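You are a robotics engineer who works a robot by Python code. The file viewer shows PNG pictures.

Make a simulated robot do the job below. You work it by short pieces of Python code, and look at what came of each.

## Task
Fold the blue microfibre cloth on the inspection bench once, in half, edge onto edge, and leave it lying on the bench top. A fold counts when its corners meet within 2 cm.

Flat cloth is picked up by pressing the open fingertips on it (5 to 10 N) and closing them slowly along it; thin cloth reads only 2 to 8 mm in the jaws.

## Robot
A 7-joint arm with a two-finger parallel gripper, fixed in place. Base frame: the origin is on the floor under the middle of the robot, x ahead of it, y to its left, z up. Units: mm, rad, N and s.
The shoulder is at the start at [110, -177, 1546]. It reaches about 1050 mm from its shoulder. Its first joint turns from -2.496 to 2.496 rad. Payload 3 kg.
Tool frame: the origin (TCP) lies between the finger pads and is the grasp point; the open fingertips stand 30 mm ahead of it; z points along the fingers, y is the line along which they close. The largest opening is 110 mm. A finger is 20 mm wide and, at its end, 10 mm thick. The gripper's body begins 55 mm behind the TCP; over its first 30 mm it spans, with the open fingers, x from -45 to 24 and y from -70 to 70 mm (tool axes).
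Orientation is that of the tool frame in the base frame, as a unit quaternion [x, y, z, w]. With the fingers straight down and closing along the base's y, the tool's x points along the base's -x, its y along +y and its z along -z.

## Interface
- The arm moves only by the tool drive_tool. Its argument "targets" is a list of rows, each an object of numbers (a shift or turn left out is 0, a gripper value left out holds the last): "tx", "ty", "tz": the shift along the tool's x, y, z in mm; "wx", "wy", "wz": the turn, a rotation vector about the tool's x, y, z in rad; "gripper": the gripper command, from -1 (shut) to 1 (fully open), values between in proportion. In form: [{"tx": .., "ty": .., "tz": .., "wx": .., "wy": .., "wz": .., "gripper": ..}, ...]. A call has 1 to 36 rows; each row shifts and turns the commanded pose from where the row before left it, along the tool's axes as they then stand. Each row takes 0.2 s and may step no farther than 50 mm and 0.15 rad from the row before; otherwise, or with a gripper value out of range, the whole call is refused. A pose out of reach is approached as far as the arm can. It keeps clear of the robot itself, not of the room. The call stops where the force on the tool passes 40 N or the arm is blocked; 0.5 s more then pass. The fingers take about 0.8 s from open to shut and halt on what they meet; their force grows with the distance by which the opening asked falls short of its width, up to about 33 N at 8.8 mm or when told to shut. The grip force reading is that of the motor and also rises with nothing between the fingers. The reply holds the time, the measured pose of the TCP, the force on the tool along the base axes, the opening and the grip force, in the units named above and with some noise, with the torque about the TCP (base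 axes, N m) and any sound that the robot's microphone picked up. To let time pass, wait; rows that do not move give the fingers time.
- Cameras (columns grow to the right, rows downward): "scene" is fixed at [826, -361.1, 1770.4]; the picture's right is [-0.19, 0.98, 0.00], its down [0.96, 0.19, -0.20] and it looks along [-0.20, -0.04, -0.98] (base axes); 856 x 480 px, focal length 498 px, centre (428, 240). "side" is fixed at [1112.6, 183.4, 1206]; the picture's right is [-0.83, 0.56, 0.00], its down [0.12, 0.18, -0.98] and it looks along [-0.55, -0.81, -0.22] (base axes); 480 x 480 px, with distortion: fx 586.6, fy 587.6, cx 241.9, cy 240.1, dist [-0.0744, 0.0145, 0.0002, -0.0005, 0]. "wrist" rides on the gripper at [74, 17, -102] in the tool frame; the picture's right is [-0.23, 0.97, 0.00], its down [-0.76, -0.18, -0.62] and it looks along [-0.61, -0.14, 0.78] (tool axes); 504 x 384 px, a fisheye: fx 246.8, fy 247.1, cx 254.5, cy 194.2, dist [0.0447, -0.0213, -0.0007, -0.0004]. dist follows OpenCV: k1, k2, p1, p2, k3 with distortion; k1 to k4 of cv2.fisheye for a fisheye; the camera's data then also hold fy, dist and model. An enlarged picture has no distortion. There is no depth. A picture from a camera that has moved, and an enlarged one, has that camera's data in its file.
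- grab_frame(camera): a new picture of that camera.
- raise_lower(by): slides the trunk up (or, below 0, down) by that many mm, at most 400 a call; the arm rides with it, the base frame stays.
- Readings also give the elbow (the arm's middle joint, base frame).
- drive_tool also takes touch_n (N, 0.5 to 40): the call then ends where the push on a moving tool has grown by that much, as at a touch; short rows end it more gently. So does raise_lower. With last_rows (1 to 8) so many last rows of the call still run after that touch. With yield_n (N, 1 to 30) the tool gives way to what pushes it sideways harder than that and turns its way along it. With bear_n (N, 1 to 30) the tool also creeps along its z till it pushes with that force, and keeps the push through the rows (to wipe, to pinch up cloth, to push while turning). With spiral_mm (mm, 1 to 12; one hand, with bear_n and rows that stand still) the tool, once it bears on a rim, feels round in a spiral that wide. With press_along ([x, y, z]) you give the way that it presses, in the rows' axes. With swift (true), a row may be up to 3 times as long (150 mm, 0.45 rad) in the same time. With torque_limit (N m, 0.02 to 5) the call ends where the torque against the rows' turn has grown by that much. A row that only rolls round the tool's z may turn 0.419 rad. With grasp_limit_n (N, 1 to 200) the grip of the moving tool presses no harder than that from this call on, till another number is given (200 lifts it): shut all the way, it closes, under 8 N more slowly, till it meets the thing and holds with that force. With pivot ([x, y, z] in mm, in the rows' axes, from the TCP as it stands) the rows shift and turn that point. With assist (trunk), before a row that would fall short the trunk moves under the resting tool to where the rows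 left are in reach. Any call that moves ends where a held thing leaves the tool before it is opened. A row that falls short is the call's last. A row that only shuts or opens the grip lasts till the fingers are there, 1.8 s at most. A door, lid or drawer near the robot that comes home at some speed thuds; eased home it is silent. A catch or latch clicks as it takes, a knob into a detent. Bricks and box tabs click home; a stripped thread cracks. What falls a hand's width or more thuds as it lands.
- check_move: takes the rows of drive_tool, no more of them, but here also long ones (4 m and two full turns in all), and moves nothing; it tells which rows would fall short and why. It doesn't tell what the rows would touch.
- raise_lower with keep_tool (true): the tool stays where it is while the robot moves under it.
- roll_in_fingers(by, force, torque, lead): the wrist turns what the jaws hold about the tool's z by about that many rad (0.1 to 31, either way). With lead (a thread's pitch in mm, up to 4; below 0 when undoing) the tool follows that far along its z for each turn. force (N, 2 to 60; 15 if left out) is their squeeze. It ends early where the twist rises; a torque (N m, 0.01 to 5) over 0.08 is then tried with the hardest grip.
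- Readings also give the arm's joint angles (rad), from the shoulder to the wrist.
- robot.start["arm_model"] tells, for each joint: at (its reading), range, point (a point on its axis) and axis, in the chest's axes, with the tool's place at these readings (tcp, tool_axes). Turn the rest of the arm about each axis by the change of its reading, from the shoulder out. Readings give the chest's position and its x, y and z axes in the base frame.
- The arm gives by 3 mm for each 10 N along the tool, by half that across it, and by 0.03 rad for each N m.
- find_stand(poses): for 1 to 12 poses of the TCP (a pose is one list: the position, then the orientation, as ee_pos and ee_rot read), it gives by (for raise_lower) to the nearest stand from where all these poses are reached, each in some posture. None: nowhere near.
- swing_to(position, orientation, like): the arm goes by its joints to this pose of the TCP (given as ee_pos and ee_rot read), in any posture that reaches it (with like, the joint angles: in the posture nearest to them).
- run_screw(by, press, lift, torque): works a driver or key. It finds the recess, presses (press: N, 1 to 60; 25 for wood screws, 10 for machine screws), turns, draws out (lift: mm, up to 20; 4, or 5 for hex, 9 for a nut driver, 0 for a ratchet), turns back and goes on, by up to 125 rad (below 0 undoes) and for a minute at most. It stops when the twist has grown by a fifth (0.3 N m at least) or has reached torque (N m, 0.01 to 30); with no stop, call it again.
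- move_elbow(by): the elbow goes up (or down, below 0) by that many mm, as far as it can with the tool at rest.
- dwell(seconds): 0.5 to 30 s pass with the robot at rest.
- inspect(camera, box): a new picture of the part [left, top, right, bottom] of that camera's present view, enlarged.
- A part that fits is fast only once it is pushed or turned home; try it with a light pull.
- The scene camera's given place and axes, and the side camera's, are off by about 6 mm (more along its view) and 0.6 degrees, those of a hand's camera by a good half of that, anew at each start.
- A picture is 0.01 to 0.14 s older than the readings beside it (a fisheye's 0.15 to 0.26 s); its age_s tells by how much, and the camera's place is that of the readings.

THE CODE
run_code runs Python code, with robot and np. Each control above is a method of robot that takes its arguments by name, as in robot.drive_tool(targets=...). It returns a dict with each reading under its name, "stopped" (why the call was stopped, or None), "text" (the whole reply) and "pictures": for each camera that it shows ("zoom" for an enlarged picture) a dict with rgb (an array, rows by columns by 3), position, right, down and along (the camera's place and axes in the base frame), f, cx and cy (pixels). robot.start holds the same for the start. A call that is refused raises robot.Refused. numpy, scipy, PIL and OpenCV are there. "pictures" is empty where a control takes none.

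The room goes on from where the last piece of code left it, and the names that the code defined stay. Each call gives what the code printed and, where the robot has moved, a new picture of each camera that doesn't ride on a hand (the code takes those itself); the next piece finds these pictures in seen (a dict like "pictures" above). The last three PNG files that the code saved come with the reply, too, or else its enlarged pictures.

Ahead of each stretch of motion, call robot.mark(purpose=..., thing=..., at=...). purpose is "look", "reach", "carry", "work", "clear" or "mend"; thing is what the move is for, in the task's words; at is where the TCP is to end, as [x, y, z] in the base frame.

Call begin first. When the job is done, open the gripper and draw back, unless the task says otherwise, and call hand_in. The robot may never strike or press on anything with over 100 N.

Request:
begin()

```text
The code runs in /workdir/runs/start0.
time_s: 0.0
ee_pos: [505.7, -571.3, 1058.3]
ee_rot: [-0.001, 1.0, 0.0, 0.001]
ft_force: [-0.4, -0.9, 0.4]
torque: [-0.01, -0.01, 0.01]
opening: 110.3
finger_force: 0.1
joint angles: [0.105, 0.225, 0.634, 0.288, 1.009, -0.688, -0.562]
elbow: [322.4, -452.7, 1259.6]
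trunk travel left (down, up): [-853.0, 37.0]
chest position: [0.3, -4.1, 1460.9]
chest axes: [[1.0, 0.0, -0.0014], [0.0, 1.0, 0.0026], [0.0014, -0.0026, 1.0]]
at 0 s; pictures: scene, side
```

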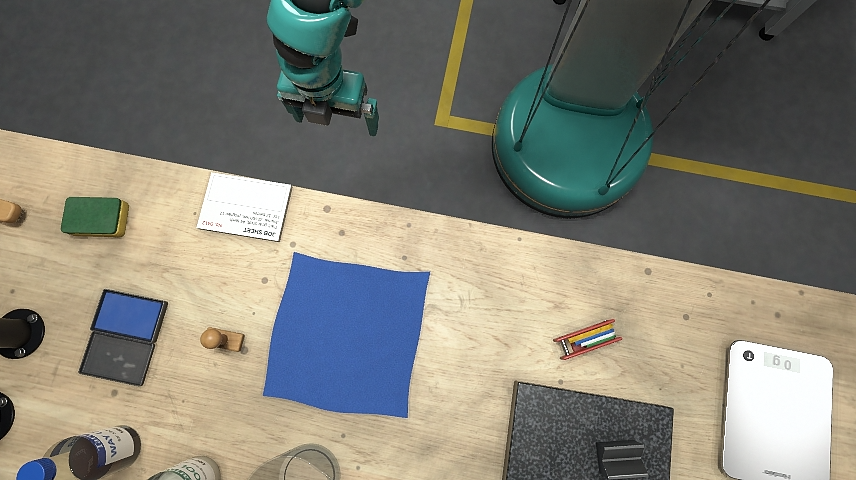

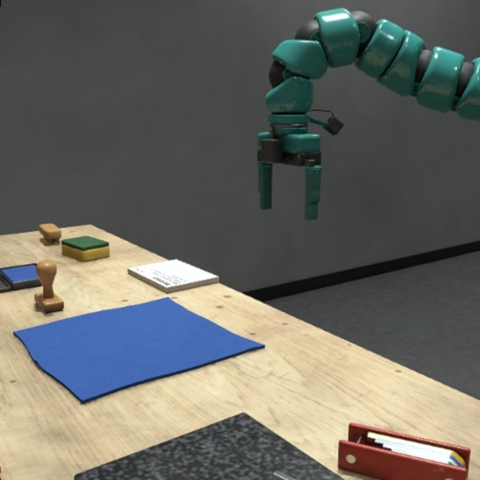

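```python
s=robot.start
print(s.keys())
for k,v in s.items():
    if k not in('pictures',): print(k,v)
for c,p in s['pictures'].items():
    print(c,{k:(v if k!='rgb' else v.shape) for k,v in p.items()})
z1=robot.inspect(camera='scene',box=[240,230,460,440])
print({k:(v if k!='rgb' else v.shape) for k,v in z1['pictures']['zoom'].items()})
z2=robot.inspect(camera='side',box=[0,250,290,420])
print({k:(v if k!='rgb' else v.shape) for k,v in z2['pictures']['zoom'].items()})
w=robot.grab_frame(camera='wrist')
print({k:(v if k!='rgb' else v.shape) for k,v in w['pictures']['wrist'].items()})
from PIL import Image
Image.fromarray(z1['pictures']['zoom']['rgb']).save('a.png')
Image.fromarray(z2['pictures']['zoom']['rgb']).save('b.png')
Image.fromarray(w['pictures']['wrist']['rgb']).save('c.png')
```

```text
dict_keys(['stopped', 'text', 'time_s', 'ee_pos', 'ee_rot', 'ft_force', 'torque', 'opening', 'finger_force', 'joint angles', 'elbow', 'trunk travel left (down, up)', 'chest position', 'chest axes', 'pictures', 'arm_model'])
stopped None
text time_s: 0.0
ee_pos: [505.7, -571.3, 1058.3]
ee_rot: [-0.001, 1.0, 0.0, 0.001]
ft_force: [-0.4, -0.9, 0.4]
torque: [-0.01, -0.01, 0.01]
opening: 110.3
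finger_force: 0.1
joint angles: [0.105, 0.225, 0.634, 0.288, 1.009, -0.688, -0.562]
elbow: [322.4, -452.7, 1259.6]
trunk travel left (down, up): [-853.0, 37.0]
chest position: [0.3, -4.1, 1460.9]
chest axes: [[1.0, 0.0, -0.0014], [0.0, 1.0, 0.0026], [0.0014, -0.0026, 1.0]]
time_s 0.0
ee_pos [505.7, -571.3, 1058.3]
ee_rot [-0.001, 1.0, 0.0, 0.001]
ft_force [-0.4, -0.9, 0.4]
torque [-0.01, -0.01, 0.01]
opening 110.3
finger_force 0.1
joint angles [0.105, 0.225, 0.634, 0.288, 1.009, -0.688, -0.562]
elbow [322.4, -452.7, 1259.6]
trunk travel left (down, up) [-853.0, 37.0]
chest position [0.3, -4.1, 1460.9]
chest axes [[1.0, 0.0, -0.0014], [0.0, 1.0, 0.0026], [0.0014, -0.0026, 1.0]]
arm_model {'at': [0.10507, 0.22497, 0.63268, 0.28815, 1.0088, -0.68731, -0.5613], 'range': [[-2.46091, 2.46091], [-0.41888, 0.64577], [-0.62832, 0.62832], [-0.29671, 0.64577], [-2.86234, 2.86234], [-0.68068, 0.68068], [-3.00197, 3.00197]], 'point': [[107.9, -173.2, 85.7], [150.8, -178.2, -121.4], [220.0, -224.5, -213.1], [319.9, -450.3, -200.4], [368.4, -480.7, -169.3], [501.7, -564.7, -203.4], [502.0, -565.0, -263.4]], 'axis': [[0.0014, -0.0026, -1.0], [-0.3146, -2.9834, 0.0073], [-1.5515, 0.1606, -1.2519], [-2.5001, -0.9385, 2.9781], [0.7442, -0.4668, 0.4777], [-1.597, -2.5396, 0.0063], [0.0045, -0.0053, -1.0]], 'slides': [False, False, False, False, False, False, False], 'tcp': [502.6, -565.7, -398.4], 'tool_axes': [[-1.0, 0.0001, -0.0045], [0.0001, 1.0, -0.0053], [0.0045, -0.0053, -1.0]]}
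scene {'position': array([ 826. , -361.1, 1770.4]), 'right': array([-0.193 ,  0.9812,  0.    ]), 'down': array([ 0.9609,  0.189 , -0.2025]), 'along': array([-0.1987, -0.0391, -0.9793]), 'f': 497.8, 'cx': 428.0, 'cy': 240.0, 'age_s': 0.106, 'rgb': (480, 856, 3)}
wrist {'position': array([ 431.8, -555. , 1160.3]), 'right': array([0.2278, 0.9737, 0.0011]), 'down': array([ 0.7602, -0.1786,  0.6248]), 'along': array([ 0.6085, -0.1416, -0.7809]), 'f': 246.8, 'cx': 254.5, 'cy': 194.2, 'fy': 247.1, 'dist': array([ 0.0447, -0.0213, -0.0007, -0.0004]), 'model': 'fisheye', 'age_s': 0.237, 'rgb': (384, 504, 3)}
side {'position': array([1112.6,  183.4, 1206. ]), 'right': array([-0.8262,  0.5634,  0.    ]), 'down': array([ 0.1239,  0.1817, -0.9755]), 'along': array([-0.5496, -0.806 , -0.2199]), 'f': 586.6, 'cx': 241.9, 'cy': 240.1, 'fy': 587.6, 'dist': array([-0.0744,  0.0145,  0.0002, -0.0005,  0.    ]), 'model': 'radial', 'age_s': 0.099, 'rgb': (480, 480, 3)}
{'position': array([ 826. , -361.1, 1770.4]), 'right': array([-0.193 ,  0.9812,  0.    ]), 'down': array([ 0.9609,  0.189 , -0.2025]), 'along': array([-0.1987, -0.0391, -0.9793]), 'f': 1137.9, 'cx': 606.3, 'cy': 22.9, 'age_s': 0.106, 'rgb': (480, 856, 3)}
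{'position': array([1112.6,  183.4, 1206. ]), 'right': array([-0.8262,  0.5634,  0.    ]), 'down': array([ 0.1239,  0.1817, -0.9755]), 'along': array([-0.5496, -0.806 , -0.2199]), 'f': 954.8, 'cx': 401.0, 'cy': 82.9, 'age_s': 0.099, 'rgb': (480, 480, 3)}
{'position': array([ 431.8, -555. , 1160.3]), 'right': array([0.2278, 0.9737, 0.0011]), 'down': array([ 0.7602, -0.1786,  0.6248]), 'along': array([ 0.6085, -0.1416, -0.7809]), 'f': 246.8, 'cx': 254.5, 'cy': 194.2, 'fy': 247.1, 'dist': array([ 0.0447, -0.0213, -0.0007, -0.0004]), 'model': 'fisheye', 'age_s': 0.237, 'rgb': (384, 504, 3)}
at 0 s; pictures: a.png, b.png, c.png
```

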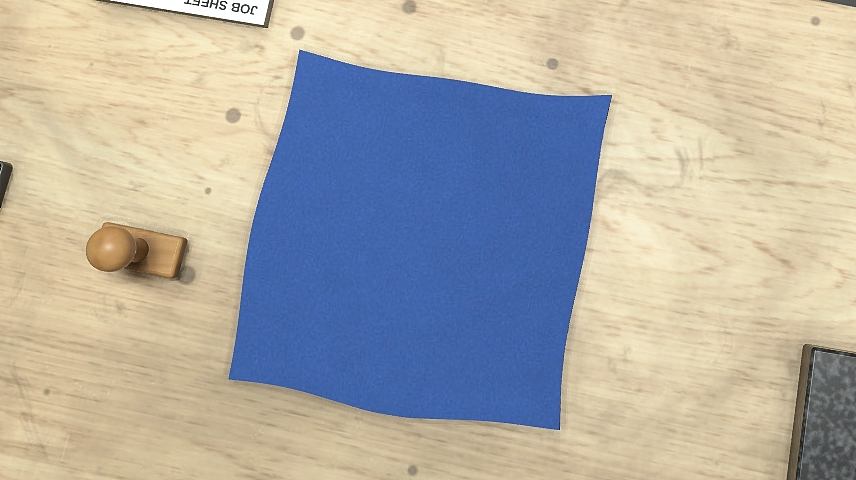

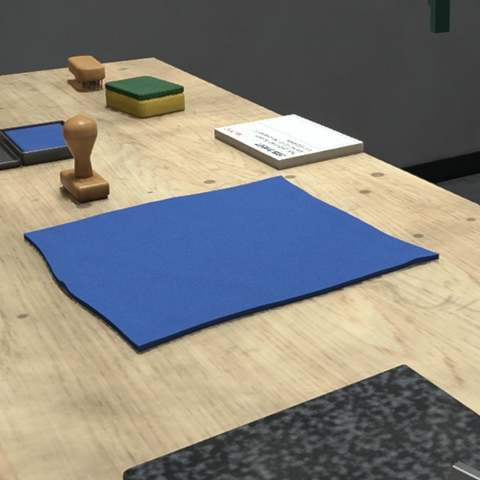

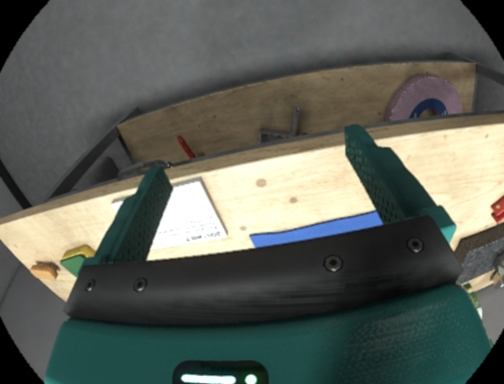

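```python
import cv2
from scipy.spatial.transform import Rotation as R
np.set_printoptions(precision=1,suppress=True)
def ray(p,u,v):
    fx=p['f'];fy=p.get('fy',fx)
    if p.get('model')=='fisheye':
        K=np.array([[fx,0,p['cx']],[0,fy,p['cy']],[0,0,1.]])
        x,y=cv2.fisheye.undistortPoints(np.array([[[u,v]]],float),K,np.array(p['dist'],float))[0,0]
    elif p.get('model')=='radial':
        K=np.array([[fx,0,p['cx']],[0,fy,p['cy']],[0,0,1.]])
        x,y=cv2.undistortPoints(np.array([[[u,v]]],float),K,np.array(p['dist'],float))[0,0]
    else:
        x=(u-p['cx'])/fx;y=(v-p['cy'])/fy
    d=p['right']*x+p['down']*y+p['along']
    return np.array(p['position'],float),d/np.linalg.norm(d)
def onz(p,u,v,z):
    o,d=ray(p,u,v);return o+d*(z-o[2])/d[2]
def tri(rs):
    A=np.zeros((3,3));b=np.zeros(3)
    for o,d in rs:
        M=np.eye(3)-np.outer(d,d);A+=M;b+=M@o
    x=np.linalg.solve(A,b)
    return x,[np.linalg.norm((np.eye(3)-np.outer(d,d))@(x-o)) for o,d in rs]
def proj(p,X):
    X=np.atleast_2d(X)-p['position']
    c=np.stack([X@p['right'],X@p['down'],X@p['along']],1)
    fx=p['f'];fy=p.get('fy',fx)
    K=np.array([[fx,0,p['cx']],[0,fy,p['cy']],[0,0,1.]])
    if p.get('model')=='fisheye':
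        return cv2.fisheye.projectPoints(c[None],np.zeros(3),np.zeros(3),K,np.array(p['dist'],float))[0][0]
    d=np.array(p['dist'],float) if p.get('model')=='radial' else np.zeros(5)
    return cv2.projectPoints(c,np.zeros(3),np.zeros(3),K,d)[0][:,0]
P1=z1['pictures']['zoom'];P2=z2['pictures']['zoom']
cs={'A near -y':((299.5,50),(281,176)),'B near +y':((612,95.5),(439,255)),'C far +y':((560,430),(138,347)),'D far -y':((229,379),(24,234))}
pts=[]
for k,(a,b) in cs.items():
    x,e=tri([ray(P1,*a),ray(P2,*b)]);print(k,x,np.array(e));pts.append(x)
pts=np.array(pts)
print([np.linalg.norm(pts[i]-pts[(i+1)%4]) for i in range(4)])
W=w['pictures']['wrist']
print('wrist A',tri([ray(P1,299.5,50),ray(P2,281,176),ray(W,250,235)]))
print(onz(W,250,235,pts[:,2].mean()))
# tips
print(proj(s['pictures']['scene'],[[505.7,-571.3-60,1028],[505.7,-571.3+60,1028]]))
print(proj(s['pictures']['side'],[[505.7,-571.3-60,1028],[505.7,-571.3+60,1028]]))
z3=robot.inspect(camera='scene',box=[260,50,400,150])
z4=robot.inspect(camera='side',box=[230,110,350,230])
z5=robot.inspect(camera='scene',box=[0,300,400,480])
```

```text
A near -y [ 713.4 -619.3  912.7] [5.4 5.4]
B near +y [ 701.5 -377.1  911.7] [5.7 5.7]
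C far +y [ 944.9 -368.1  911.6] [6.3 6.3]
D far -y [ 956.9 -610.7  910.8] [6.2 6.2]
[np.float64(242.52748026599727), np.float64(243.5930068602972), np.float64(242.87365227907526), np.float64(243.64422733857134)]
wrist A (array([ 710.1, -624.6,  906.9]), [np.float64(7.297108771194498), np.float64(5.855136458907868), np.float64(3.737912844933606)])
[ 700.2 -624.5  911.7]
[[301.7 110.5]
 [374.5 123.9]]
[[266.1 211.8]
 [311.  222.6]]
at 0 s; pictures: 005_zoom.png, 006_zoom.png, 007_zoom.png
```

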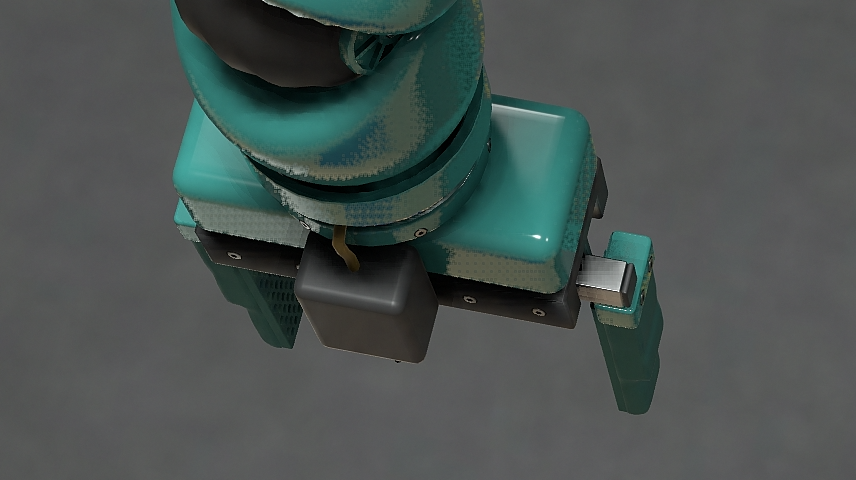

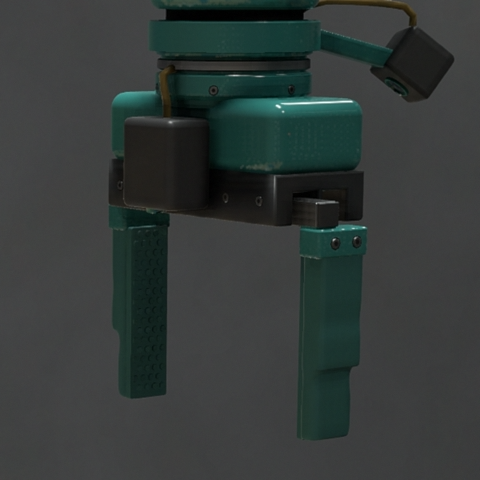

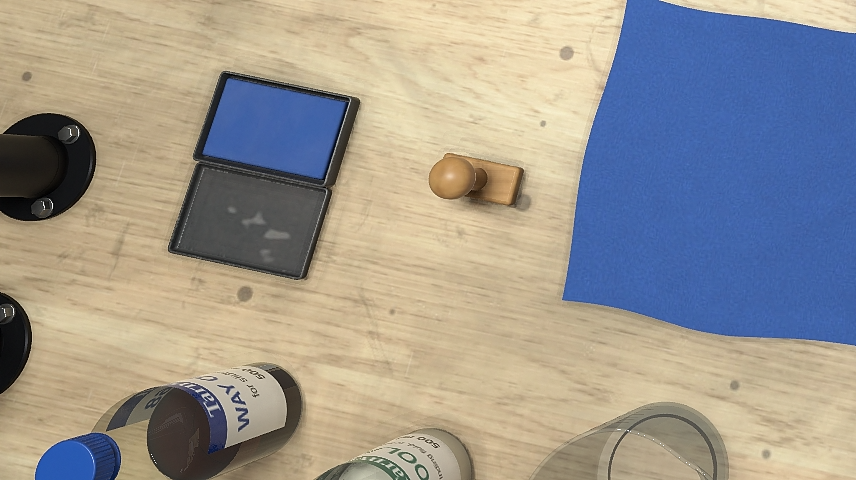

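```python
z6=robot.inspect(camera='side',box=[0,320,100,410])
z7=robot.inspect(camera='side',box=[170,300,270,390])
z8=robot.inspect(camera='scene',box=[250,380,420,480])
S=s['pictures']['scene']
for nm,uv in {'glass base c':(309,468),'glass base near':(309,444),'stamp base':(243,343),'sheet':(279,241),'edge1':(0,130),'edge2':(856,293)}.items():
    print(nm,onz(S,*uv,905))
def Rtool(yaw,tilt):
    # yaw: direction (base) of tool y when vertical; tilt: turn about tool x
    y=np.array([np.cos(yaw),np.sin(yaw),0]);z=np.array([0,0,-1.]);x=np.cross(y,z)
    return R.from_matrix(np.stack([x,y,z],1))*R.from_rotvec([tilt,0,0])
for yaw in (0.05,np.pi+0.05):
    sg=1 if yaw<1 else -1
    for tl in (0,0.5,0.8,1.0):
        r=Rtool(yaw,-sg*tl)
        p1=[925,-490,935]+list(Rtool(yaw,0).as_quat())
        p2=[720,-500,945]+list(r.as_quat())
        print(yaw,tl,r.as_matrix()[:,2],robot.find_stand(poses=[p1,p2])['text'])
```

```text
glass base c [1058.1 -512.1  905. ]
glass base near [1022.5 -520.9  905. ]
stamp base [ 886.9 -670.1  905. ]
sheet [ 703.2 -654.7  905. ]
edge1 [  599.  -1217.2   905. ]
edge2 [599.2 351.9 905. ]
0.05 0 [ 0.  0. -1.] by: None
0.05 0.5 [ 0.5  0.  -0.9] by: None
0.05 0.8 [ 0.7  0.  -0.7] by: None
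0.05 1.0 [ 0.8  0.  -0.5] by: None
3.191592653589793 0 [ 0. -0. -1.] by: None
3.191592653589793 0.5 [ 0.5  0.  -0.9] by: None
3.191592653589793 0.8 [ 0.7  0.  -0.7] by: None
3.191592653589793 1.0 [ 0.8  0.  -0.5] by: None
at 0 s; pictures: scene, side, 008_zoom.png, 009_zoom.png, 010_zoom.png
```

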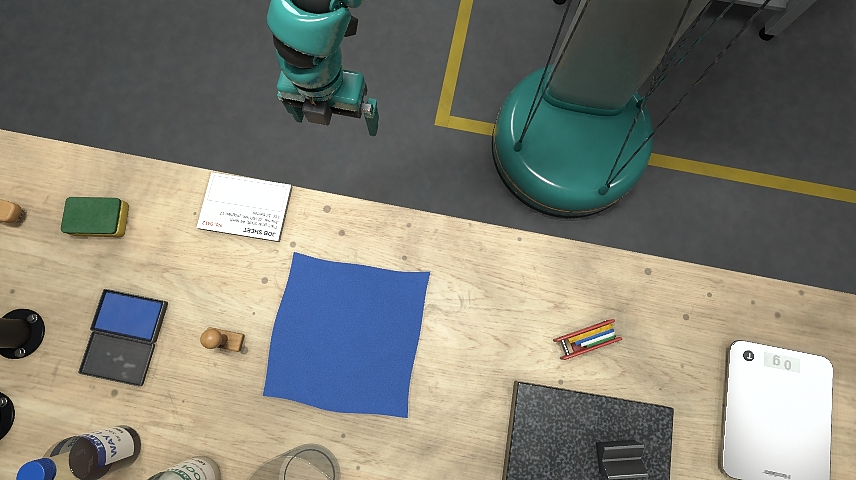

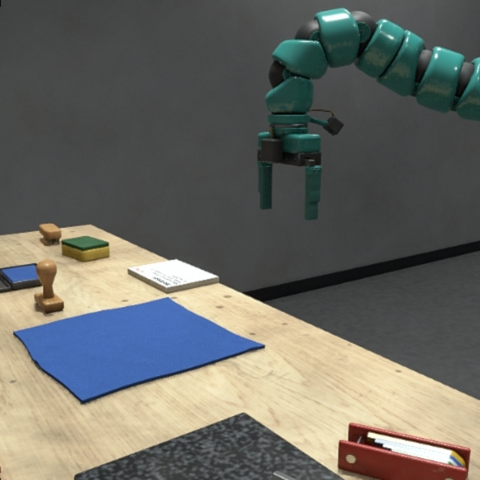

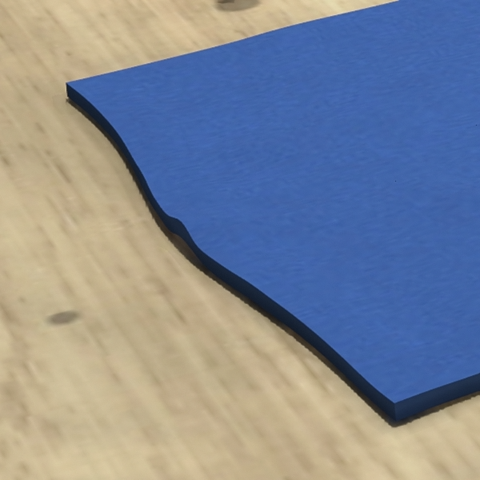

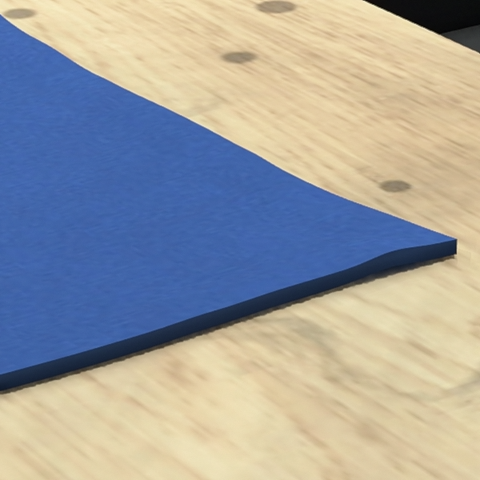

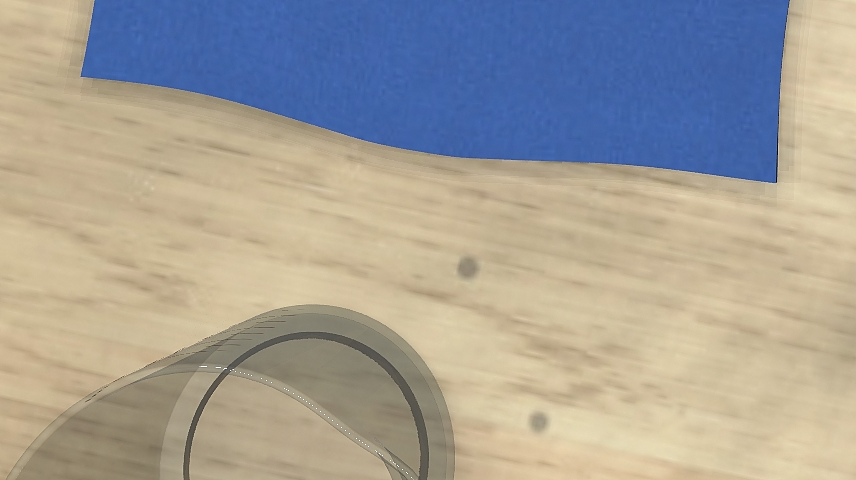

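```python
def fs(*ps):
    return robot.find_stand(poses=[list(map(float,list(p)+list(r.as_quat()))) for p,r in ps])['text'].replace('\n',' ')
print('single vertical')
for p in ([925,-490,935],[900,-490,935],[870,-490,935],[825,-605,935],[820,-385,935],[715,-500,935]):
    print(p,[fs((p,Rtool(y,0))) for y in (0.05,np.pi/2+0.05,np.pi+0.05)])
print('tilts')
yaw=np.pi/2+0.05
for p in ([825,-595,945],[820,-395,945]):
    print(p,[(t,fs((p,Rtool(yaw,t)))) for t in (-1.0,-0.7,-0.35,0.35,0.7,1.0)])
print(Rtool(yaw,0.7).as_matrix()[:,2]*10)
yaw=0.05
for p in ([925,-490,945],[715,-500,945]):
    print(p,[(t,fs((p,Rtool(yaw,t)))) for t in (-1.0,-0.7,-0.35,-0.2,0.35,0.7)])
print(Rtool(yaw,0.7).as_matrix()[:,2]*10)
```

```text
single vertical
[925, -490, 935] ['by: None', 'by: None', 'by: None']
[900, -490, 935] ['by: None', 'by: None', 'by: None']
[870, -490, 935] ['by: None', 'by: None', 'by: None']
[825, -605, 935] ['by: None', 'by: None', 'by: None']
[820, -385, 935] ['by: None', 'by: None', 'by: None']
[715, -500, 935] ['by: -300.0', 'by: -300.0', 'by: -300.0']
tilts
[825, -595, 945] [(-1.0, 'by: None'), (-0.7, 'by: None'), (-0.35, 'by: None'), (0.35, 'by: None'), (0.7, 'by: None'), (1.0, 'by: None')]
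[820, -395, 945] [(-1.0, 'by: None'), (-0.7, 'by: None'), (-0.35, 'by: None'), (0.35, 'by: None'), (0.7, 'by: None'), (1.0, 'by: None')]
[ 0.3 -6.4 -7.6]
[925, -490, 945] [(-1.0, 'by: -400.0'), (-0.7, 'by: None'), (-0.35, 'by: None'), (-0.2, 'by: None'), (0.35, 'by: None'), (0.7, 'by: None')]
[715, -500, 945] [(-1.0, 'by: -100.0'), (-0.7, 'by: -100.0'), (-0.35, 'by: -200.0'), (-0.2, 'by: -200.0'), (0.35, 'by: None'), (0.7, 'by: None')]
[-6.4 -0.3 -7.6]
at 0 s; pictures: scene, side
```

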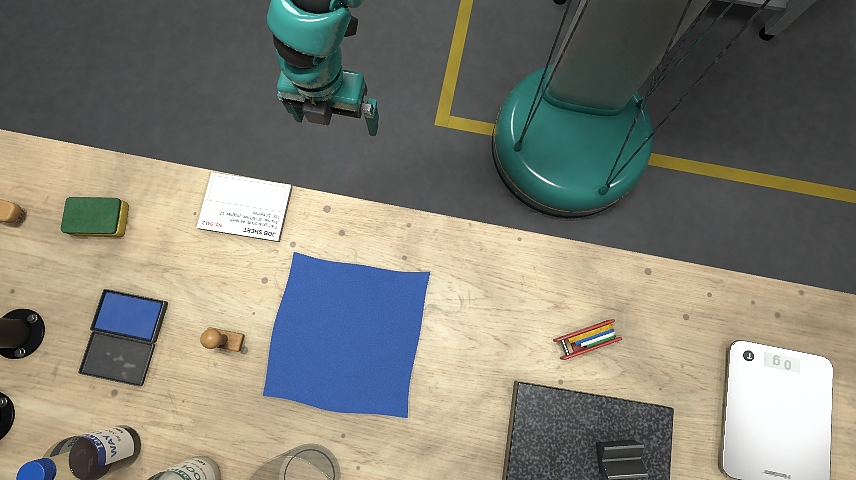

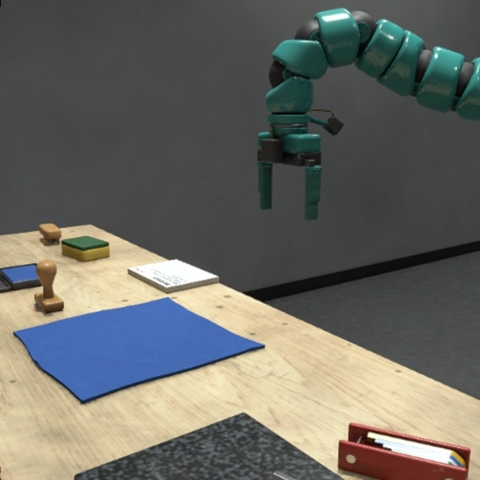

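```python
from scipy.optimize import least_squares
am=s['arm_model']
AT=np.array(am['at']);RG=np.array(am['range']);PT=np.array(am['point']);AX=np.array(am['axis'])
CH=np.array(s['chest position']);CA=np.array(s['chest axes']).T
T0=np.array(am['tcp']);R0=np.array(am['tool_axes']).T
def rod(v):
    t=np.linalg.norm(v)
    if t<1e-12:return np.eye(3)
    k=v/t;K=np.array([[0,-k[2],k[1]],[k[2],0,-k[0]],[-k[1],k[0],0]])
    return np.eye(3)+np.sin(t)*K+(1-np.cos(t))*K@K
def fk(q,dz=0,full=False):
    Rm=np.eye(3);t=np.zeros(3);P=[]
    for i in range(7):
        P.append(Rm@PT[i]+t)
        Ri=rod(AX[i]*(q[i]-AT[i]))
        t=t+Rm@(PT[i]-Ri@PT[i]);Rm=Rm@Ri
    o=CH+[0,0,dz]
    p=o+CA@(Rm@T0+t)
    if full:return p,CA@Rm@R0,np.array([o+CA@x for x in P])
    return p,CA@Rm@R0
print(fk(AT))
def ik(p,r,q0=None,dz=None,dz0=-350):
    Rt=r.as_matrix()
    q0=np.clip(AT if q0 is None else q0,RG[:,0]+1e-3,RG[:,1]-1e-3)
    def f(x):
        pp,Rr=fk(x[:7],x[7]*1000 if dz is None else dz)
        return np.r_[pp-p,300*R.from_matrix(Rr@Rt.T).as_rotvec(),0.05*(x[:7]-q0),0.05*(x[7]-dz0/1000)]
    o=least_squares(f,np.r_[q0,dz0/1000],bounds=(np.r_[RG[:,0],-0.85],np.r_[RG[:,1],0.037]),max_nfev=60)
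    return o.x[:7],(o.x[7]*1000 if dz is None else dz),np.linalg.norm(o.fun[:6])
def Rlean(yaw,lean,tilt=0):
    return Rtool(yaw,0)*R.from_rotvec([0,-lean,0])*R.from_rotvec([tilt,0,0])
print(Rlean(np.pi/2,0.5).as_matrix()[:,2]*10)
np.set_printoptions(precision=2,suppress=True)
for tip in ([820,-385,905],[830,-600,905],[930,-490,905],[715,-500,905]):
    for lean in (0,0.15,0.3,0.45,0.6,0.75,0.9,1.05):
        r=Rlean(np.pi/2+0.05,lean);p=np.array(tip)-30*r.as_matrix()[:,2]+[0,0,10*np.sin(lean)]
        q,dz,e=ik(p,r)
        print(tip,lean,round(e,1),round(dz),q,fs((p,r)))
```

```text
(array([ 502.3, -568.8, 1060.3]), array([[-1.,  0.,  0.],
       [ 0.,  1., -0.],
       [-0., -0., -1.]]))
[ 4.8 -0.  -8.8]
[820, -385, 905] 0 102.3 -213 [ 0.06  0.42  0.12  0.2   0.08 -0.63 -0.31] by: None
[820, -385, 905] 0.15 76.2 -216 [ 0.08  0.43  0.13  0.2   0.13 -0.6  -0.31] by: None
[820, -385, 905] 0.3 50.8 -222 [ 0.1   0.43  0.13  0.2   0.19 -0.57 -0.32] by: -300.0
[820, -385, 905] 0.45 26.6 -232 [ 0.12  0.43  0.14  0.2   0.25 -0.53 -0.34] by: -200.0
[820, -385, 905] 0.6 3.9 -245 [ 0.15  0.43  0.14  0.19  0.32 -0.5  -0.37] by: -200.0
[820, -385, 905] 0.75 0.0 -236 [-0.16  0.36  0.44  0.22  0.76 -0.47 -0.43] by: -200.0
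[820, -385, 905] 0.9 0.0 -283 [-0.19  0.33  0.53  0.28  0.97 -0.46 -0.31] by: -200.0
[820, -385, 905] 1.05 0.0 -333 [-0.15  0.32  0.56  0.32  1.07 -0.44 -0.2 ] by: -200.0
[830, -600, 905] 0 182.6 -219 [ 0.31  0.42  0.12  0.2   0.07 -0.59 -0.56] by: None
[830, -600, 905] 0.15 160.3 -224 [ 0.33  0.43  0.13  0.2   0.15 -0.56 -0.56] by: None
[830, -600, 905] 0.3 139.1 -233 [ 0.36  0.43  0.14  0.2   0.24 -0.53 -0.56] by: None
[830, -600, 905] 0.45 119.4 -244 [ 0.39  0.43  0.14  0.19  0.33 -0.5  -0.58] by: None
[830, -600, 905] 0.6 101.6 -260 [ 0.41  0.43  0.15  0.19  0.43 -0.47 -0.61] by: None
[830, -600, 905] 0.75 86.0 -279 [ 0.44  0.43  0.16  0.18  0.54 -0.44 -0.65] by: -400.0
[830, -600, 905] 0.9 73.0 -302 [ 0.47  0.43  0.16  0.18  0.67 -0.41 -0.71] by: -400.0
[830, -600, 905] 1.05 63.0 -329 [ 0.49  0.43  0.18  0.17  0.82 -0.38 -0.79] by: -400.0
[930, -490, 905] 0 219.2 -223 [ 0.14  0.42  0.12  0.2   0.07 -0.57 -0.39] by: None
[930, -490, 905] 0.15 194.9 -229 [ 0.16  0.43  0.13  0.2   0.13 -0.54 -0.39] by: None
[930, -490, 905] 0.3 171.6 -238 [ 0.18  0.43  0.13  0.2   0.19 -0.51 -0.39] by: None
[930, -490, 905] 0.45 149.7 -250 [ 0.19  0.43  0.14  0.2   0.25 -0.48 -0.4 ] by: None
[930, -490, 905] 0.6 129.5 -265 [ 0.21  0.43  0.14  0.19  0.32 -0.45 -0.42] by: None
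[930, -490, 905] 0.75 111.4 -283 [ 0.23  0.43  0.14  0.19  0.4  -0.41 -0.45] by: None
[930, -490, 905] 0.9 95.9 -305 [ 0.25  0.43  0.15  0.19  0.49 -0.38 -0.49] by: -400.0
[930, -490, 905] 1.05 83.5 -331 [ 0.27  0.43  0.15  0.19  0.59 -0.35 -0.54] by: -500.0
[715, -500, 905] 0 56.7 -210 [ 0.27  0.42  0.13  0.2   0.08 -0.66 -0.52] by: -300.0
[715, -500, 905] 0.15 33.0 -213 [ 0.3   0.43  0.13  0.2   0.17 -0.63 -0.52] by: -200.0
[715, -500, 905] 0.3 10.4 -218 [ 0.33  0.43  0.14  0.2   0.26 -0.6  -0.54] by: -200.0
[715, -500, 905] 0.45 0.0 -213 [ 0.1   0.38  0.38  0.22  0.63 -0.58 -0.58] by: -100.0
[715, -500, 905] 0.6 0.0 -231 [ 0.01  0.33  0.53  0.25  0.97 -0.56 -0.53] by: -100.0
[715, -500, 905] 0.75 0.0 -275 [ 0.06  0.31  0.58  0.3   1.19 -0.54 -0.43] by: -100.0
[715, -500, 905] 0.9 0.0 -305 [ 0.13  0.3   0.59  0.33  1.33 -0.51 -0.35] by: -100.0
[715, -500, 905] 1.05 0.0 -364 [ 0.18  0.32  0.6   0.35  1.41 -0.49 -0.3 ] by: -100.0
at 0 s; pictures: scene, side
```

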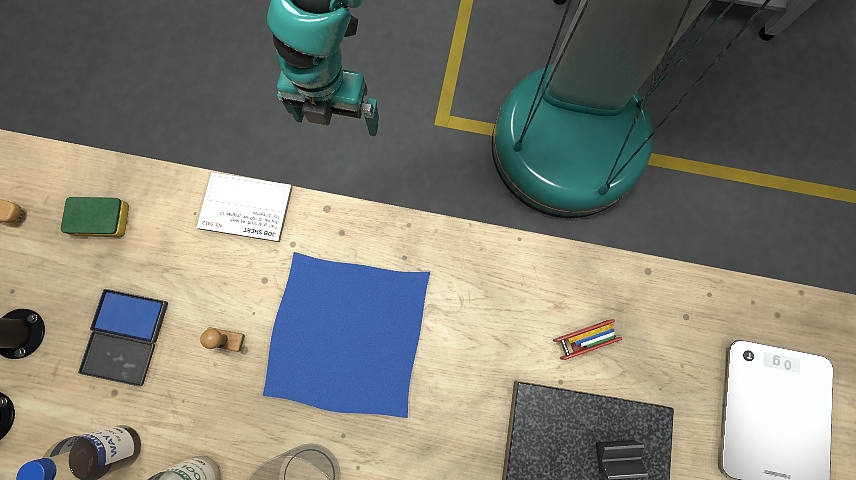

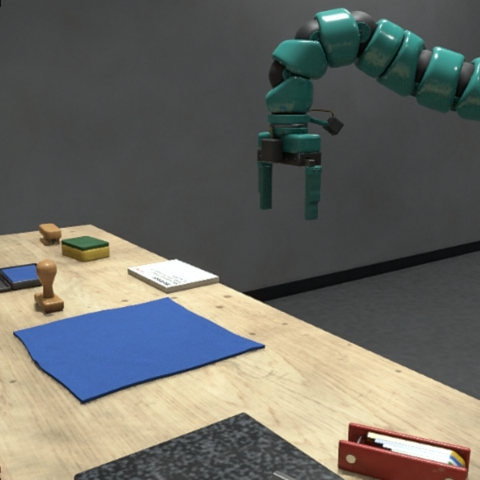

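```python
import time,os
print(os.cpu_count())
def Rf(L,phi=0,yaw=0.05,flip=False):
    # lean L outward along the fold axis, then turn phi about the fold axis (body toward +y for phi>0)
    r=R.from_rotvec([0,0,yaw])*R.from_rotvec([-phi,0,0])*Rlean(np.pi/2,L)
    return r*R.from_rotvec([0,0,np.pi]) if flip else r
print(Rf(0.75,0.7).as_matrix())
def tcp_from_tip(tip,r): return np.array(tip,float)-30*r.as_matrix()[:,2]
t0=time.time()
for L in (0.55,0.6,0.65,0.7,0.75,0.8):
    out=[]
    for yaw in (0.05,-0.1):
        r=Rf(L,0,yaw);out.append(fs((tcp_from_tip([828,-605,910],r),r)))
    print(L,out)
print(time.time()-t0)
cur_p=np.array(s['ee_pos']);cur_r=R.from_quat(s['ee_rot'])
def rows_to(p0,r0,poses):
    rows=[]
    for ps in poses:
        p,r=ps[0],ps[1]
        d=r0.inv().apply(np.array(p)-p0);wv=(r0.inv()*r).as_rotvec()
        row=dict(tx=float(d[0]),ty=float(d[1]),tz=float(d[2]),wx=float(wv[0]),wy=float(wv[1]),wz=float(wv[2]))
        if len(ps)>2 and ps[2] is not None: row['gripper']=float(ps[2])
        rows.append(row);p0=np.array(p,float);r0=r
    return rows
for D in (250,300,350,400,450):
    r=Rf(0.75)
    c=robot.check_move(targets=rows_to(cur_p,cur_r,[(cur_p+[0,0,D],cur_r),(tcp_from_tip([828,-605,950+D],r),r),(tcp_from_tip([828,-605,905+D],r),r)]))
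    print(D,c['text'])
print(time.time()-t0)
```

```text
2
[[-0.71 -0.04  0.7 ]
 [-0.48  0.76 -0.44]
 [-0.52 -0.64 -0.56]]
0.55 ['by: None', 'by: None']
0.6 ['by: None', 'by: None']
0.65 ['by: None', 'by: -300.0']
0.7 ['by: -300.0', 'by: -400.0']
0.75 ['by: -400.0', 'by: -400.0']
0.8 ['by: -400.0', 'by: -400.0']
2.3970727920532227
250 would fall short: row 1, 2 (row 1: joint 3, 6 at its end (1 is at the shoulder); short by 249.0 mm and 0.0 rad; another posture of the arm reaches the last pose; with assist the robot looks for a place from which the rows are in reach)
300 would fall short: row 1, 2 (row 1: joint 3, 6 at its end (1 is at the shoulder); short by 300.0 mm and 0.0 rad; another posture of the arm reaches the last pose; with assist the robot looks for a place from which the rows are in reach)
350 would fall short: row 1, 2 (row 1: joint 3, 6 at its end (1 is at the shoulder); short by 350.0 mm and 0.0 rad; another posture of the arm reaches the last pose; with assist the robot looks for a place from which the rows are in reach)
400 would fall short: row 1, 2 (row 1: joint 3, 6 at its end (1 is at the shoulder); short by 400.0 mm and 0.0 rad; another posture of the arm reaches the last pose; with assist the robot looks for a place from which the rows are in reach)
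450 would fall short: row 1, 2, 3 (row 1: joint 3, 6 at its end (1 is at the shoulder); short by 450.0 mm and 0.0 rad; no clear posture reaches the last pose from here; it does with the tool turned by [-0.192, -0.017, -0.175] rad about the base axes; with assist the robot looks for a place from which the rows are in reach)
4.5268049240112305
at 0 s; pictures: scene, side
```

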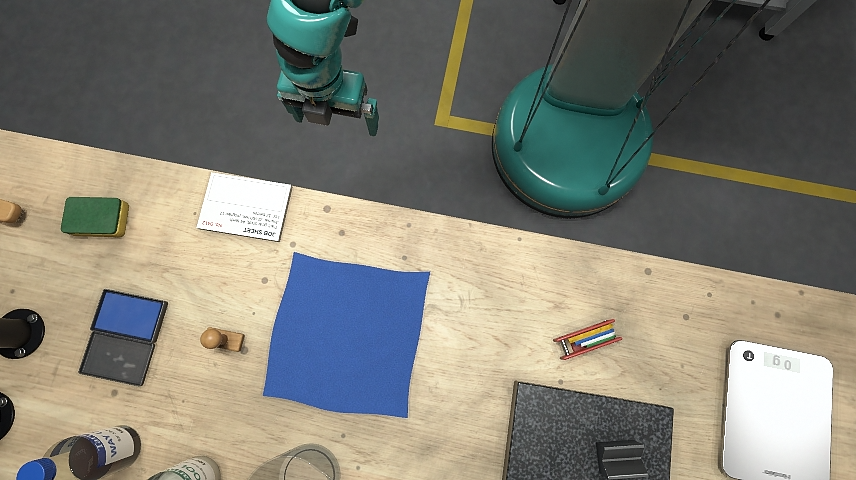

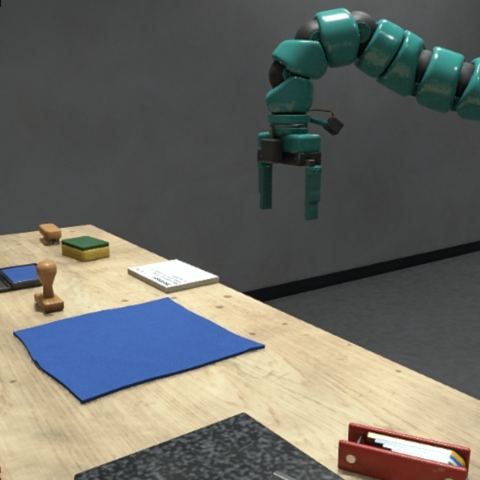

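```python
def fold_path(L,phi_end,D=0,yaw=0.05,flip=False,n=8,H=95):
    out=[]
    for t in np.linspace(0,1,n+1):
        a=np.pi*t
        tip=np.array([828-10*t,-605+200*(1-np.cos(a))/2,905+D+H*np.sin(a)+20*t])
        r=Rf(L,phi_end*t,yaw,flip);out.append((tcp_from_tip(tip,r),r))
    return out
for L in (0.7,0.76,0.82):
  for D in (250,300,350,400):
    r=Rf(L)
    pre=[(tcp_from_tip([828,-605,950+D],r),r)]
    c=robot.check_move(targets=rows_to(cur_p,cur_r,pre+fold_path(L,0.75,D)))
    print(L,D,c['text'][:230])
```

```text
0.7 250 every row is in reach
0.7 300 every row is in reach
0.7 350 would fall short: row 1 (row 1: the arm can't take that pose from this posture; short by 9.0 mm and 0.017 rad; another posture of the arm reaches the last pose; with assist the robot looks for a place from which the rows are in re
0.7 400 would fall short: row 1, 2 (row 1: joint 2 at its end (1 is at the shoulder); short by 26.0 mm and 0.035 rad; another posture of the arm reaches the last pose; with assist the robot looks for a place from which the rows are in rea
0.76 250 every row is in reach
0.76 300 every row is in reach
0.76 350 every row is in reach
0.76 400 would fall short: row 1 (row 1: the arm can't take that pose from this posture; short by 4.0 mm and 0.0 rad; another posture of the arm reaches the last pose; with assist the robot looks for a place from which the rows are in reac
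0.82 250 every row is in reach
0.82 300 every row is in reach
0.82 350 every row is in reach
0.82 400 every row is in reach
at 0 s; pictures: scene, side
```

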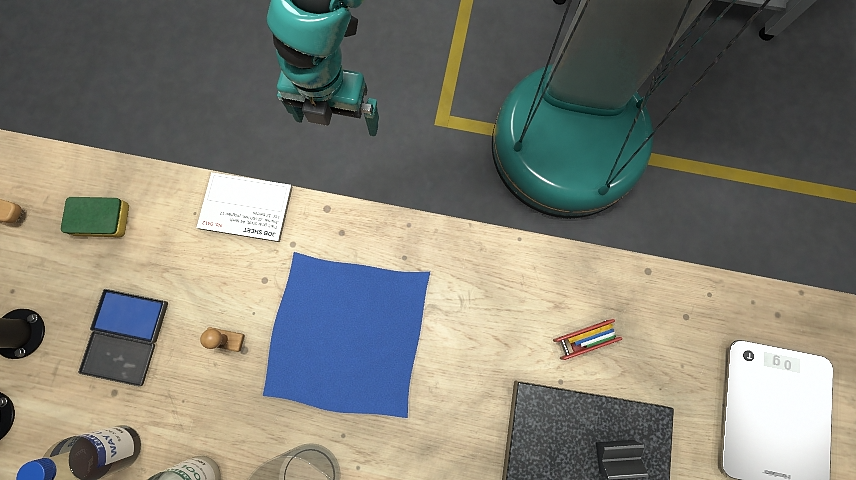

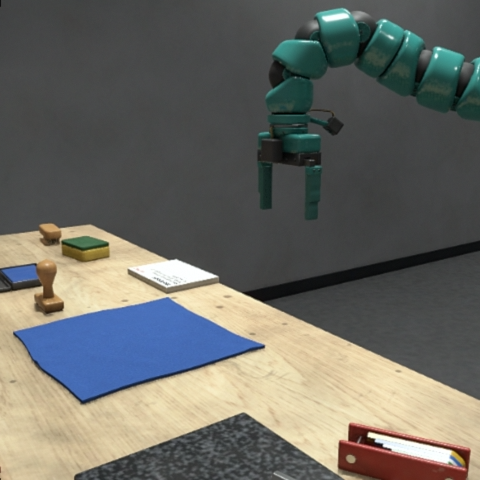

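```python
src='''
import numpy as np, scipy.sparse as sp
class Cloth:
    def __init__(s,n=13,W=0.245,Leg=0.014,mu=0.5,mu2=0.5,diag=0,th=0.003,shear=1.0):
        s.n=n;s.W=W;h=W/(n-1);s.h=h;s.mu=mu;s.mu2=mu2;s.th=th
        I,J=np.meshgrid(range(n),range(n),indexing='ij')   # I along x, J along y (fold direction)
        s.I=I.ravel();s.J=J.ravel()
        s.x=np.stack([(s.I-(n-1)/2)*h,s.J*h,0*s.I],1).astype(float);s.x0=s.x.copy();s.v=np.zeros_like(s.x)
        id=lambda i,j:i*n+j
        T=[]
        for i in range(n-1):
            for j in range(n-1):
                if diag==0 or (diag==2 and (i+j)%2==0): T+=[(id(i,j),id(i+1,j),id(i+1,j+1)),(id(i,j),id(i+1,j+1),id(i,j+1))]
                else: T+=[(id(i,j),id(i+1,j),id(i,j+1)),(id(i+1,j),id(i+1,j+1),id(i,j+1))]
        s.T=np.array(T);E={}
        for t in T:
            for k in range(3):E.setdefault(tuple(sorted((t[k],t[(k+1)%3]))),[]).append(t[(k+2)%3])
        ed=np.array(list(E));m=len(ed);N=n*n
        s.D=sp.csr_matrix((np.r_[np.ones(m),-np.ones(m)],(np.r_[range(m),range(m)],np.r_[ed[:,0],ed[:,1]])),shape=(m,N));s.DT=s.D.T.tocsr()
        s.l0=np.linalg.norm(s.D@s.x,axis=1)
        B=Leg**3*9.81/h**2   # per node mass
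        Q=np.zeros((N,N))
        cot=lambda a,b:a@b/np.linalg.norm(np.cross(a,b))
        for (a,b),o in E.items():
            if len(o)<2:continue
            c,d=o;X=s.x
            e0=X[b]-X[a];e1=X[c]-X[a];e2=X[d]-X[a];e3=X[c]-X[b];e4=X[d]-X[b]
            c1,c2,c3,c4=cot(e0,e1),cot(e0,e2),cot(-e0,e3),cot(-e0,e4)
            K=np.array([c3+c4,c1+c2,-c1-c3,-c2-c4]);ii=[a,b,c,d]
            Q[np.ix_(ii,ii)]+=B*np.outer(K,K)/(h*h)
        s.Q=sp.csr_matrix(Q);s.dt=4e-4;s.k=np.where(s.l0>1.2*h,shear,1.0)*8e5
    def step(s,idx=None,pos=None):
        dt=s.dt;d=s.D@s.x;l=np.sqrt((d*d).sum(1));u=d/l[:,None]
        dv=((s.D@s.v)*u).sum(1)
        f=-(s.DT@(u*(s.k*(l-s.l0)+80*dv)[:,None]))-s.Q@(s.x+0.002*s.v)-6*s.v
        f[:,2]-=9.81
        v=s.v+dt*f
        over=(s.x[:,1]>s.x0[:,1]+0.045)&(s.J<s.n/2-1)&(np.abs(s.x[:,0])<s.W/2+0.01)
        fl=np.where(over,s.th,0.)
        need=np.minimum((fl-s.x[:,2])/dt,0.02)-v[:,2];c=need>0
        jn=np.where(c,need,0);v[:,2]+=jn
        vt=np.hypot(v[:,0],v[:,1])+1e-12
        v[:,:2]*=np.maximum(0,1-np.where(over,s.mu2,s.mu)*jn/vt)[:,None]
        if idx is not None:v[idx]=(pos-s.x[idx])/dt
        s.v=v;s.x=s.x+dt*v
def run(path,T=2.5,snap=8,**kw):
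    c=Cloth(**kw);n=c.n;h=c.h;m=(n-1)//2
    cols=[m,m+1] if n%2==0 else [m]
    idx=np.array([i*n+j for i in cols for j in range(3)]);xs=c.x0[idx,0];jj=c.J[idx]-1
    def grip(a,y,z,phi):
        w=h*(1-a)+0.002*a;hh=np.sqrt(h*h-w*w)
        ly=jj*w;lz=np.where(jj==0,hh,0)
        return np.stack([xs,y+ly*np.cos(phi)+lz*np.sin(phi),z-ly*np.sin(phi)+lz*np.cos(phi)],1)
    N=int(0.6/c.dt)
    for k in range(N):c.step(idx,grip((k+1)/N,h,0,0))
    S=[c.x.copy()];N=int(T/c.dt)
    ts=np.linspace(0,1,N+1)[1:];PP=np.array([path(t,c) for t in ts])
    for k in range(N):
        c.step(idx,grip(1,*PP[k]))
        if (k+1)%(N//snap)==0:S.append(c.x.copy())
    for k in range(int(0.8/c.dt)):c.step()
    S.append(c.x.copy())
    X=c.x.reshape(n,n,3)
    err=np.array([X[i,0]-X[i,-1] for i in (0,m,n-1)])*1000
    return c,S,err,(X[m,-1]-c.x0.reshape(n,n,3)[m,-1])*1000
'''
open('clothsim.py','w').write(src)
import importlib,sys
sys.path.insert(0,'.')
import clothsim;importlib.reload(clothsim)
from PIL import ImageDraw
def draw(c,Ss,name):
    w_,h_=170,200
    im=Image.new('RGB',(w_*len(Ss[0]),h_*len(Ss)),'white');d=ImageDraw.Draw(im)
    for r_,S_ in enumerate(Ss):
      for k,X in enumerate(S_):
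        u=X[:,1]*0.85+X[:,0]*0.25;v=X[:,0]*0.55-X[:,2]*0.8;dep=X[:,0]*0.5+X[:,2]
        for t in c.T[np.argsort(dep[c.T].mean(1))]:
            nn=np.cross(X[t[1]]-X[t[0]],X[t[2]]-X[t[0]]);nn/=np.linalg.norm(nn)
            sg=nn@np.array([0.5,-0.1,0.7]);b=int(120+130*abs(sg))
            d.polygon([(k*w_+22+u[i]*520,r_*h_+120+v[i]*520) for i in t],fill=(40,80,b) if sg>0 else (b,120,40))
    im.save(name)
def arc(H,phi,zend=0.015,yend=None):
    def p(t,c):
        a=np.pi*t;ye=(c.W-2*c.h-0.008) if yend is None else yend
        return (c.h+(ye-c.h)*(1-np.cos(a))/2,H*np.sin(a)+zend*t,phi*t)
    return p
t0=time.time();Ss=[]
for Leg in (0.008,0.012,0.016,0.022):
    c,S_,err,sl=clothsim.run(arc(0.085,0.75),Leg=Leg,n=14);Ss.append(S_)
    print(Leg,err.round(0).tolist(),sl,time.time()-t0)
draw(c,Ss,'sim.png')
```

```text
0.008 [[38.0, -17.0, 3.0], [-1.0, -22.0, 8.0], [-99.0, -46.0, 3.0]] [ -2.08 -15.39   0.  ] 4.191850423812866
0.012 [[10.0, 1.0, 3.0], [9.0, -12.0, 3.0], [-105.0, -47.0, 3.0]] [  0.17 -18.64   0.  ] 8.823521375656128
0.016 [[4.0, 17.0, 3.0], [-2.0, -16.0, 3.0], [-92.0, -26.0, 3.0]] [  0.33 -20.24   0.  ] 13.147132396697998
0.022 [[0.0, 19.0, 3.0], [1.0, 19.0, 3.0], [-88.0, -37.0, 3.0]] [  0.14 -19.92   0.  ] 17.32461643218994
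at 0 s; pictures: sim.png
```

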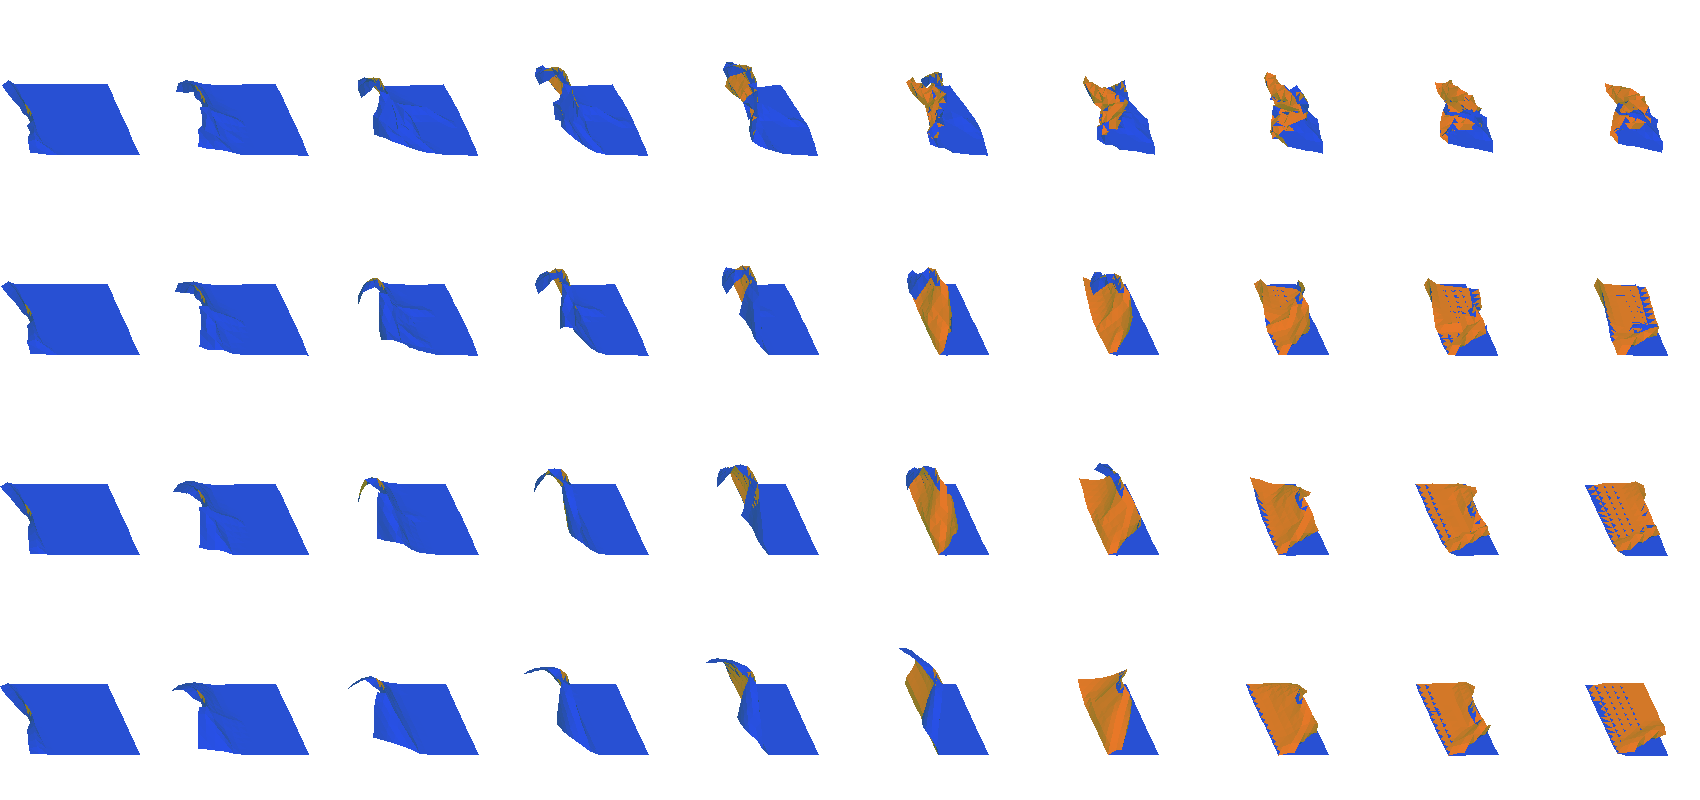

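```python
def trap(H,phi,zend=0.015,p0=0.0,over=0.0,pw=0.5):
    def p(t,c):
        a=np.pi*t;ye=(c.W-2*c.h-0.028)+over
        u=np.clip((t-p0)/(1-p0),0,1)
        return (c.h+(ye-c.h)*(1-np.cos(a))/2,H*max(np.sin(a),0)**pw*(1-0.0*t)+zend*t,phi*u)
    return p
t0=time.time();Ss=[]
for Leg in (0.012,0.018):
  for H,phi in ((0.02,0.75),(0.04,0.75),(0.06,0.75),(0.02,0.),(0.04,0.),(0.06,0.),(0.09,0.)):
    c,S_,err,sl=clothsim.run(trap(H,phi),Leg=Leg,n=14);Ss.append(S_)
    print(Leg,H,phi,err[:,:2].round(0).tolist(),sl.round(0))
draw(c,Ss[:7],'sim.png');draw(c,Ss[7:],'sim2.png')
```

```text
0.012 0.02 0.75 [[1.0, -57.0], [1.0, -57.0], [1.0, -57.0]] [-1. -6.  0.]
0.012 0.04 0.75 [[10.0, -28.0], [9.0, -43.0], [-92.0, -104.0]] [ -1. -17.   0.]
0.012 0.06 0.75 [[15.0, -21.0], [-5.0, -38.0], [-37.0, -70.0]] [ -0. -21.   0.]
0.012 0.02 0.0 [[5.0, -87.0], [-3.0, -50.0], [-65.0, -132.0]] [  1. -12.   0.]
0.012 0.04 0.0 [[8.0, -82.0], [3.0, -54.0], [-70.0, -124.0]] [ -1. -18.   0.]
0.012 0.06 0.0 [[5.0, -73.0], [5.0, -64.0], [-73.0, -86.0]] [ -0. -21.   0.]
0.012 0.09 0.0 [[2.0, -39.0], [-3.0, -34.0], [-105.0, -70.0]] [ -1. -33.   0.]
0.018 0.02 0.75 [[5.0, -23.0], [-0.0, -55.0], [1.0, -57.0]] [-1. -6.  0.]
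0.018 0.04 0.75 [[6.0, -36.0], [6.0, -46.0], [-69.0, -110.0]] [ -1. -17.   0.]
0.018 0.06 0.75 [[37.0, -20.0], [1.0, -44.0], [-93.0, -102.0]] [ -1. -21.   0.]
0.018 0.02 0.0 [[4.0, -19.0], [-0.0, -48.0], [-14.0, -103.0]] [ 2. -9.  0.]
0.018 0.04 0.0 [[2.0, -56.0], [2.0, -52.0], [-13.0, -99.0]] [ -1. -17.   0.]
0.018 0.06 0.0 [[-2.0, -94.0], [-17.0, -76.0], [-100.0, -115.0]] [ -1. -20.   0.]
0.018 0.09 0.0 [[0.0, -57.0], [-14.0, -42.0], [-128.0, -98.0]] [ -0. -35.   0.]
at 0 s; pictures: sim.png, sim2.png
```

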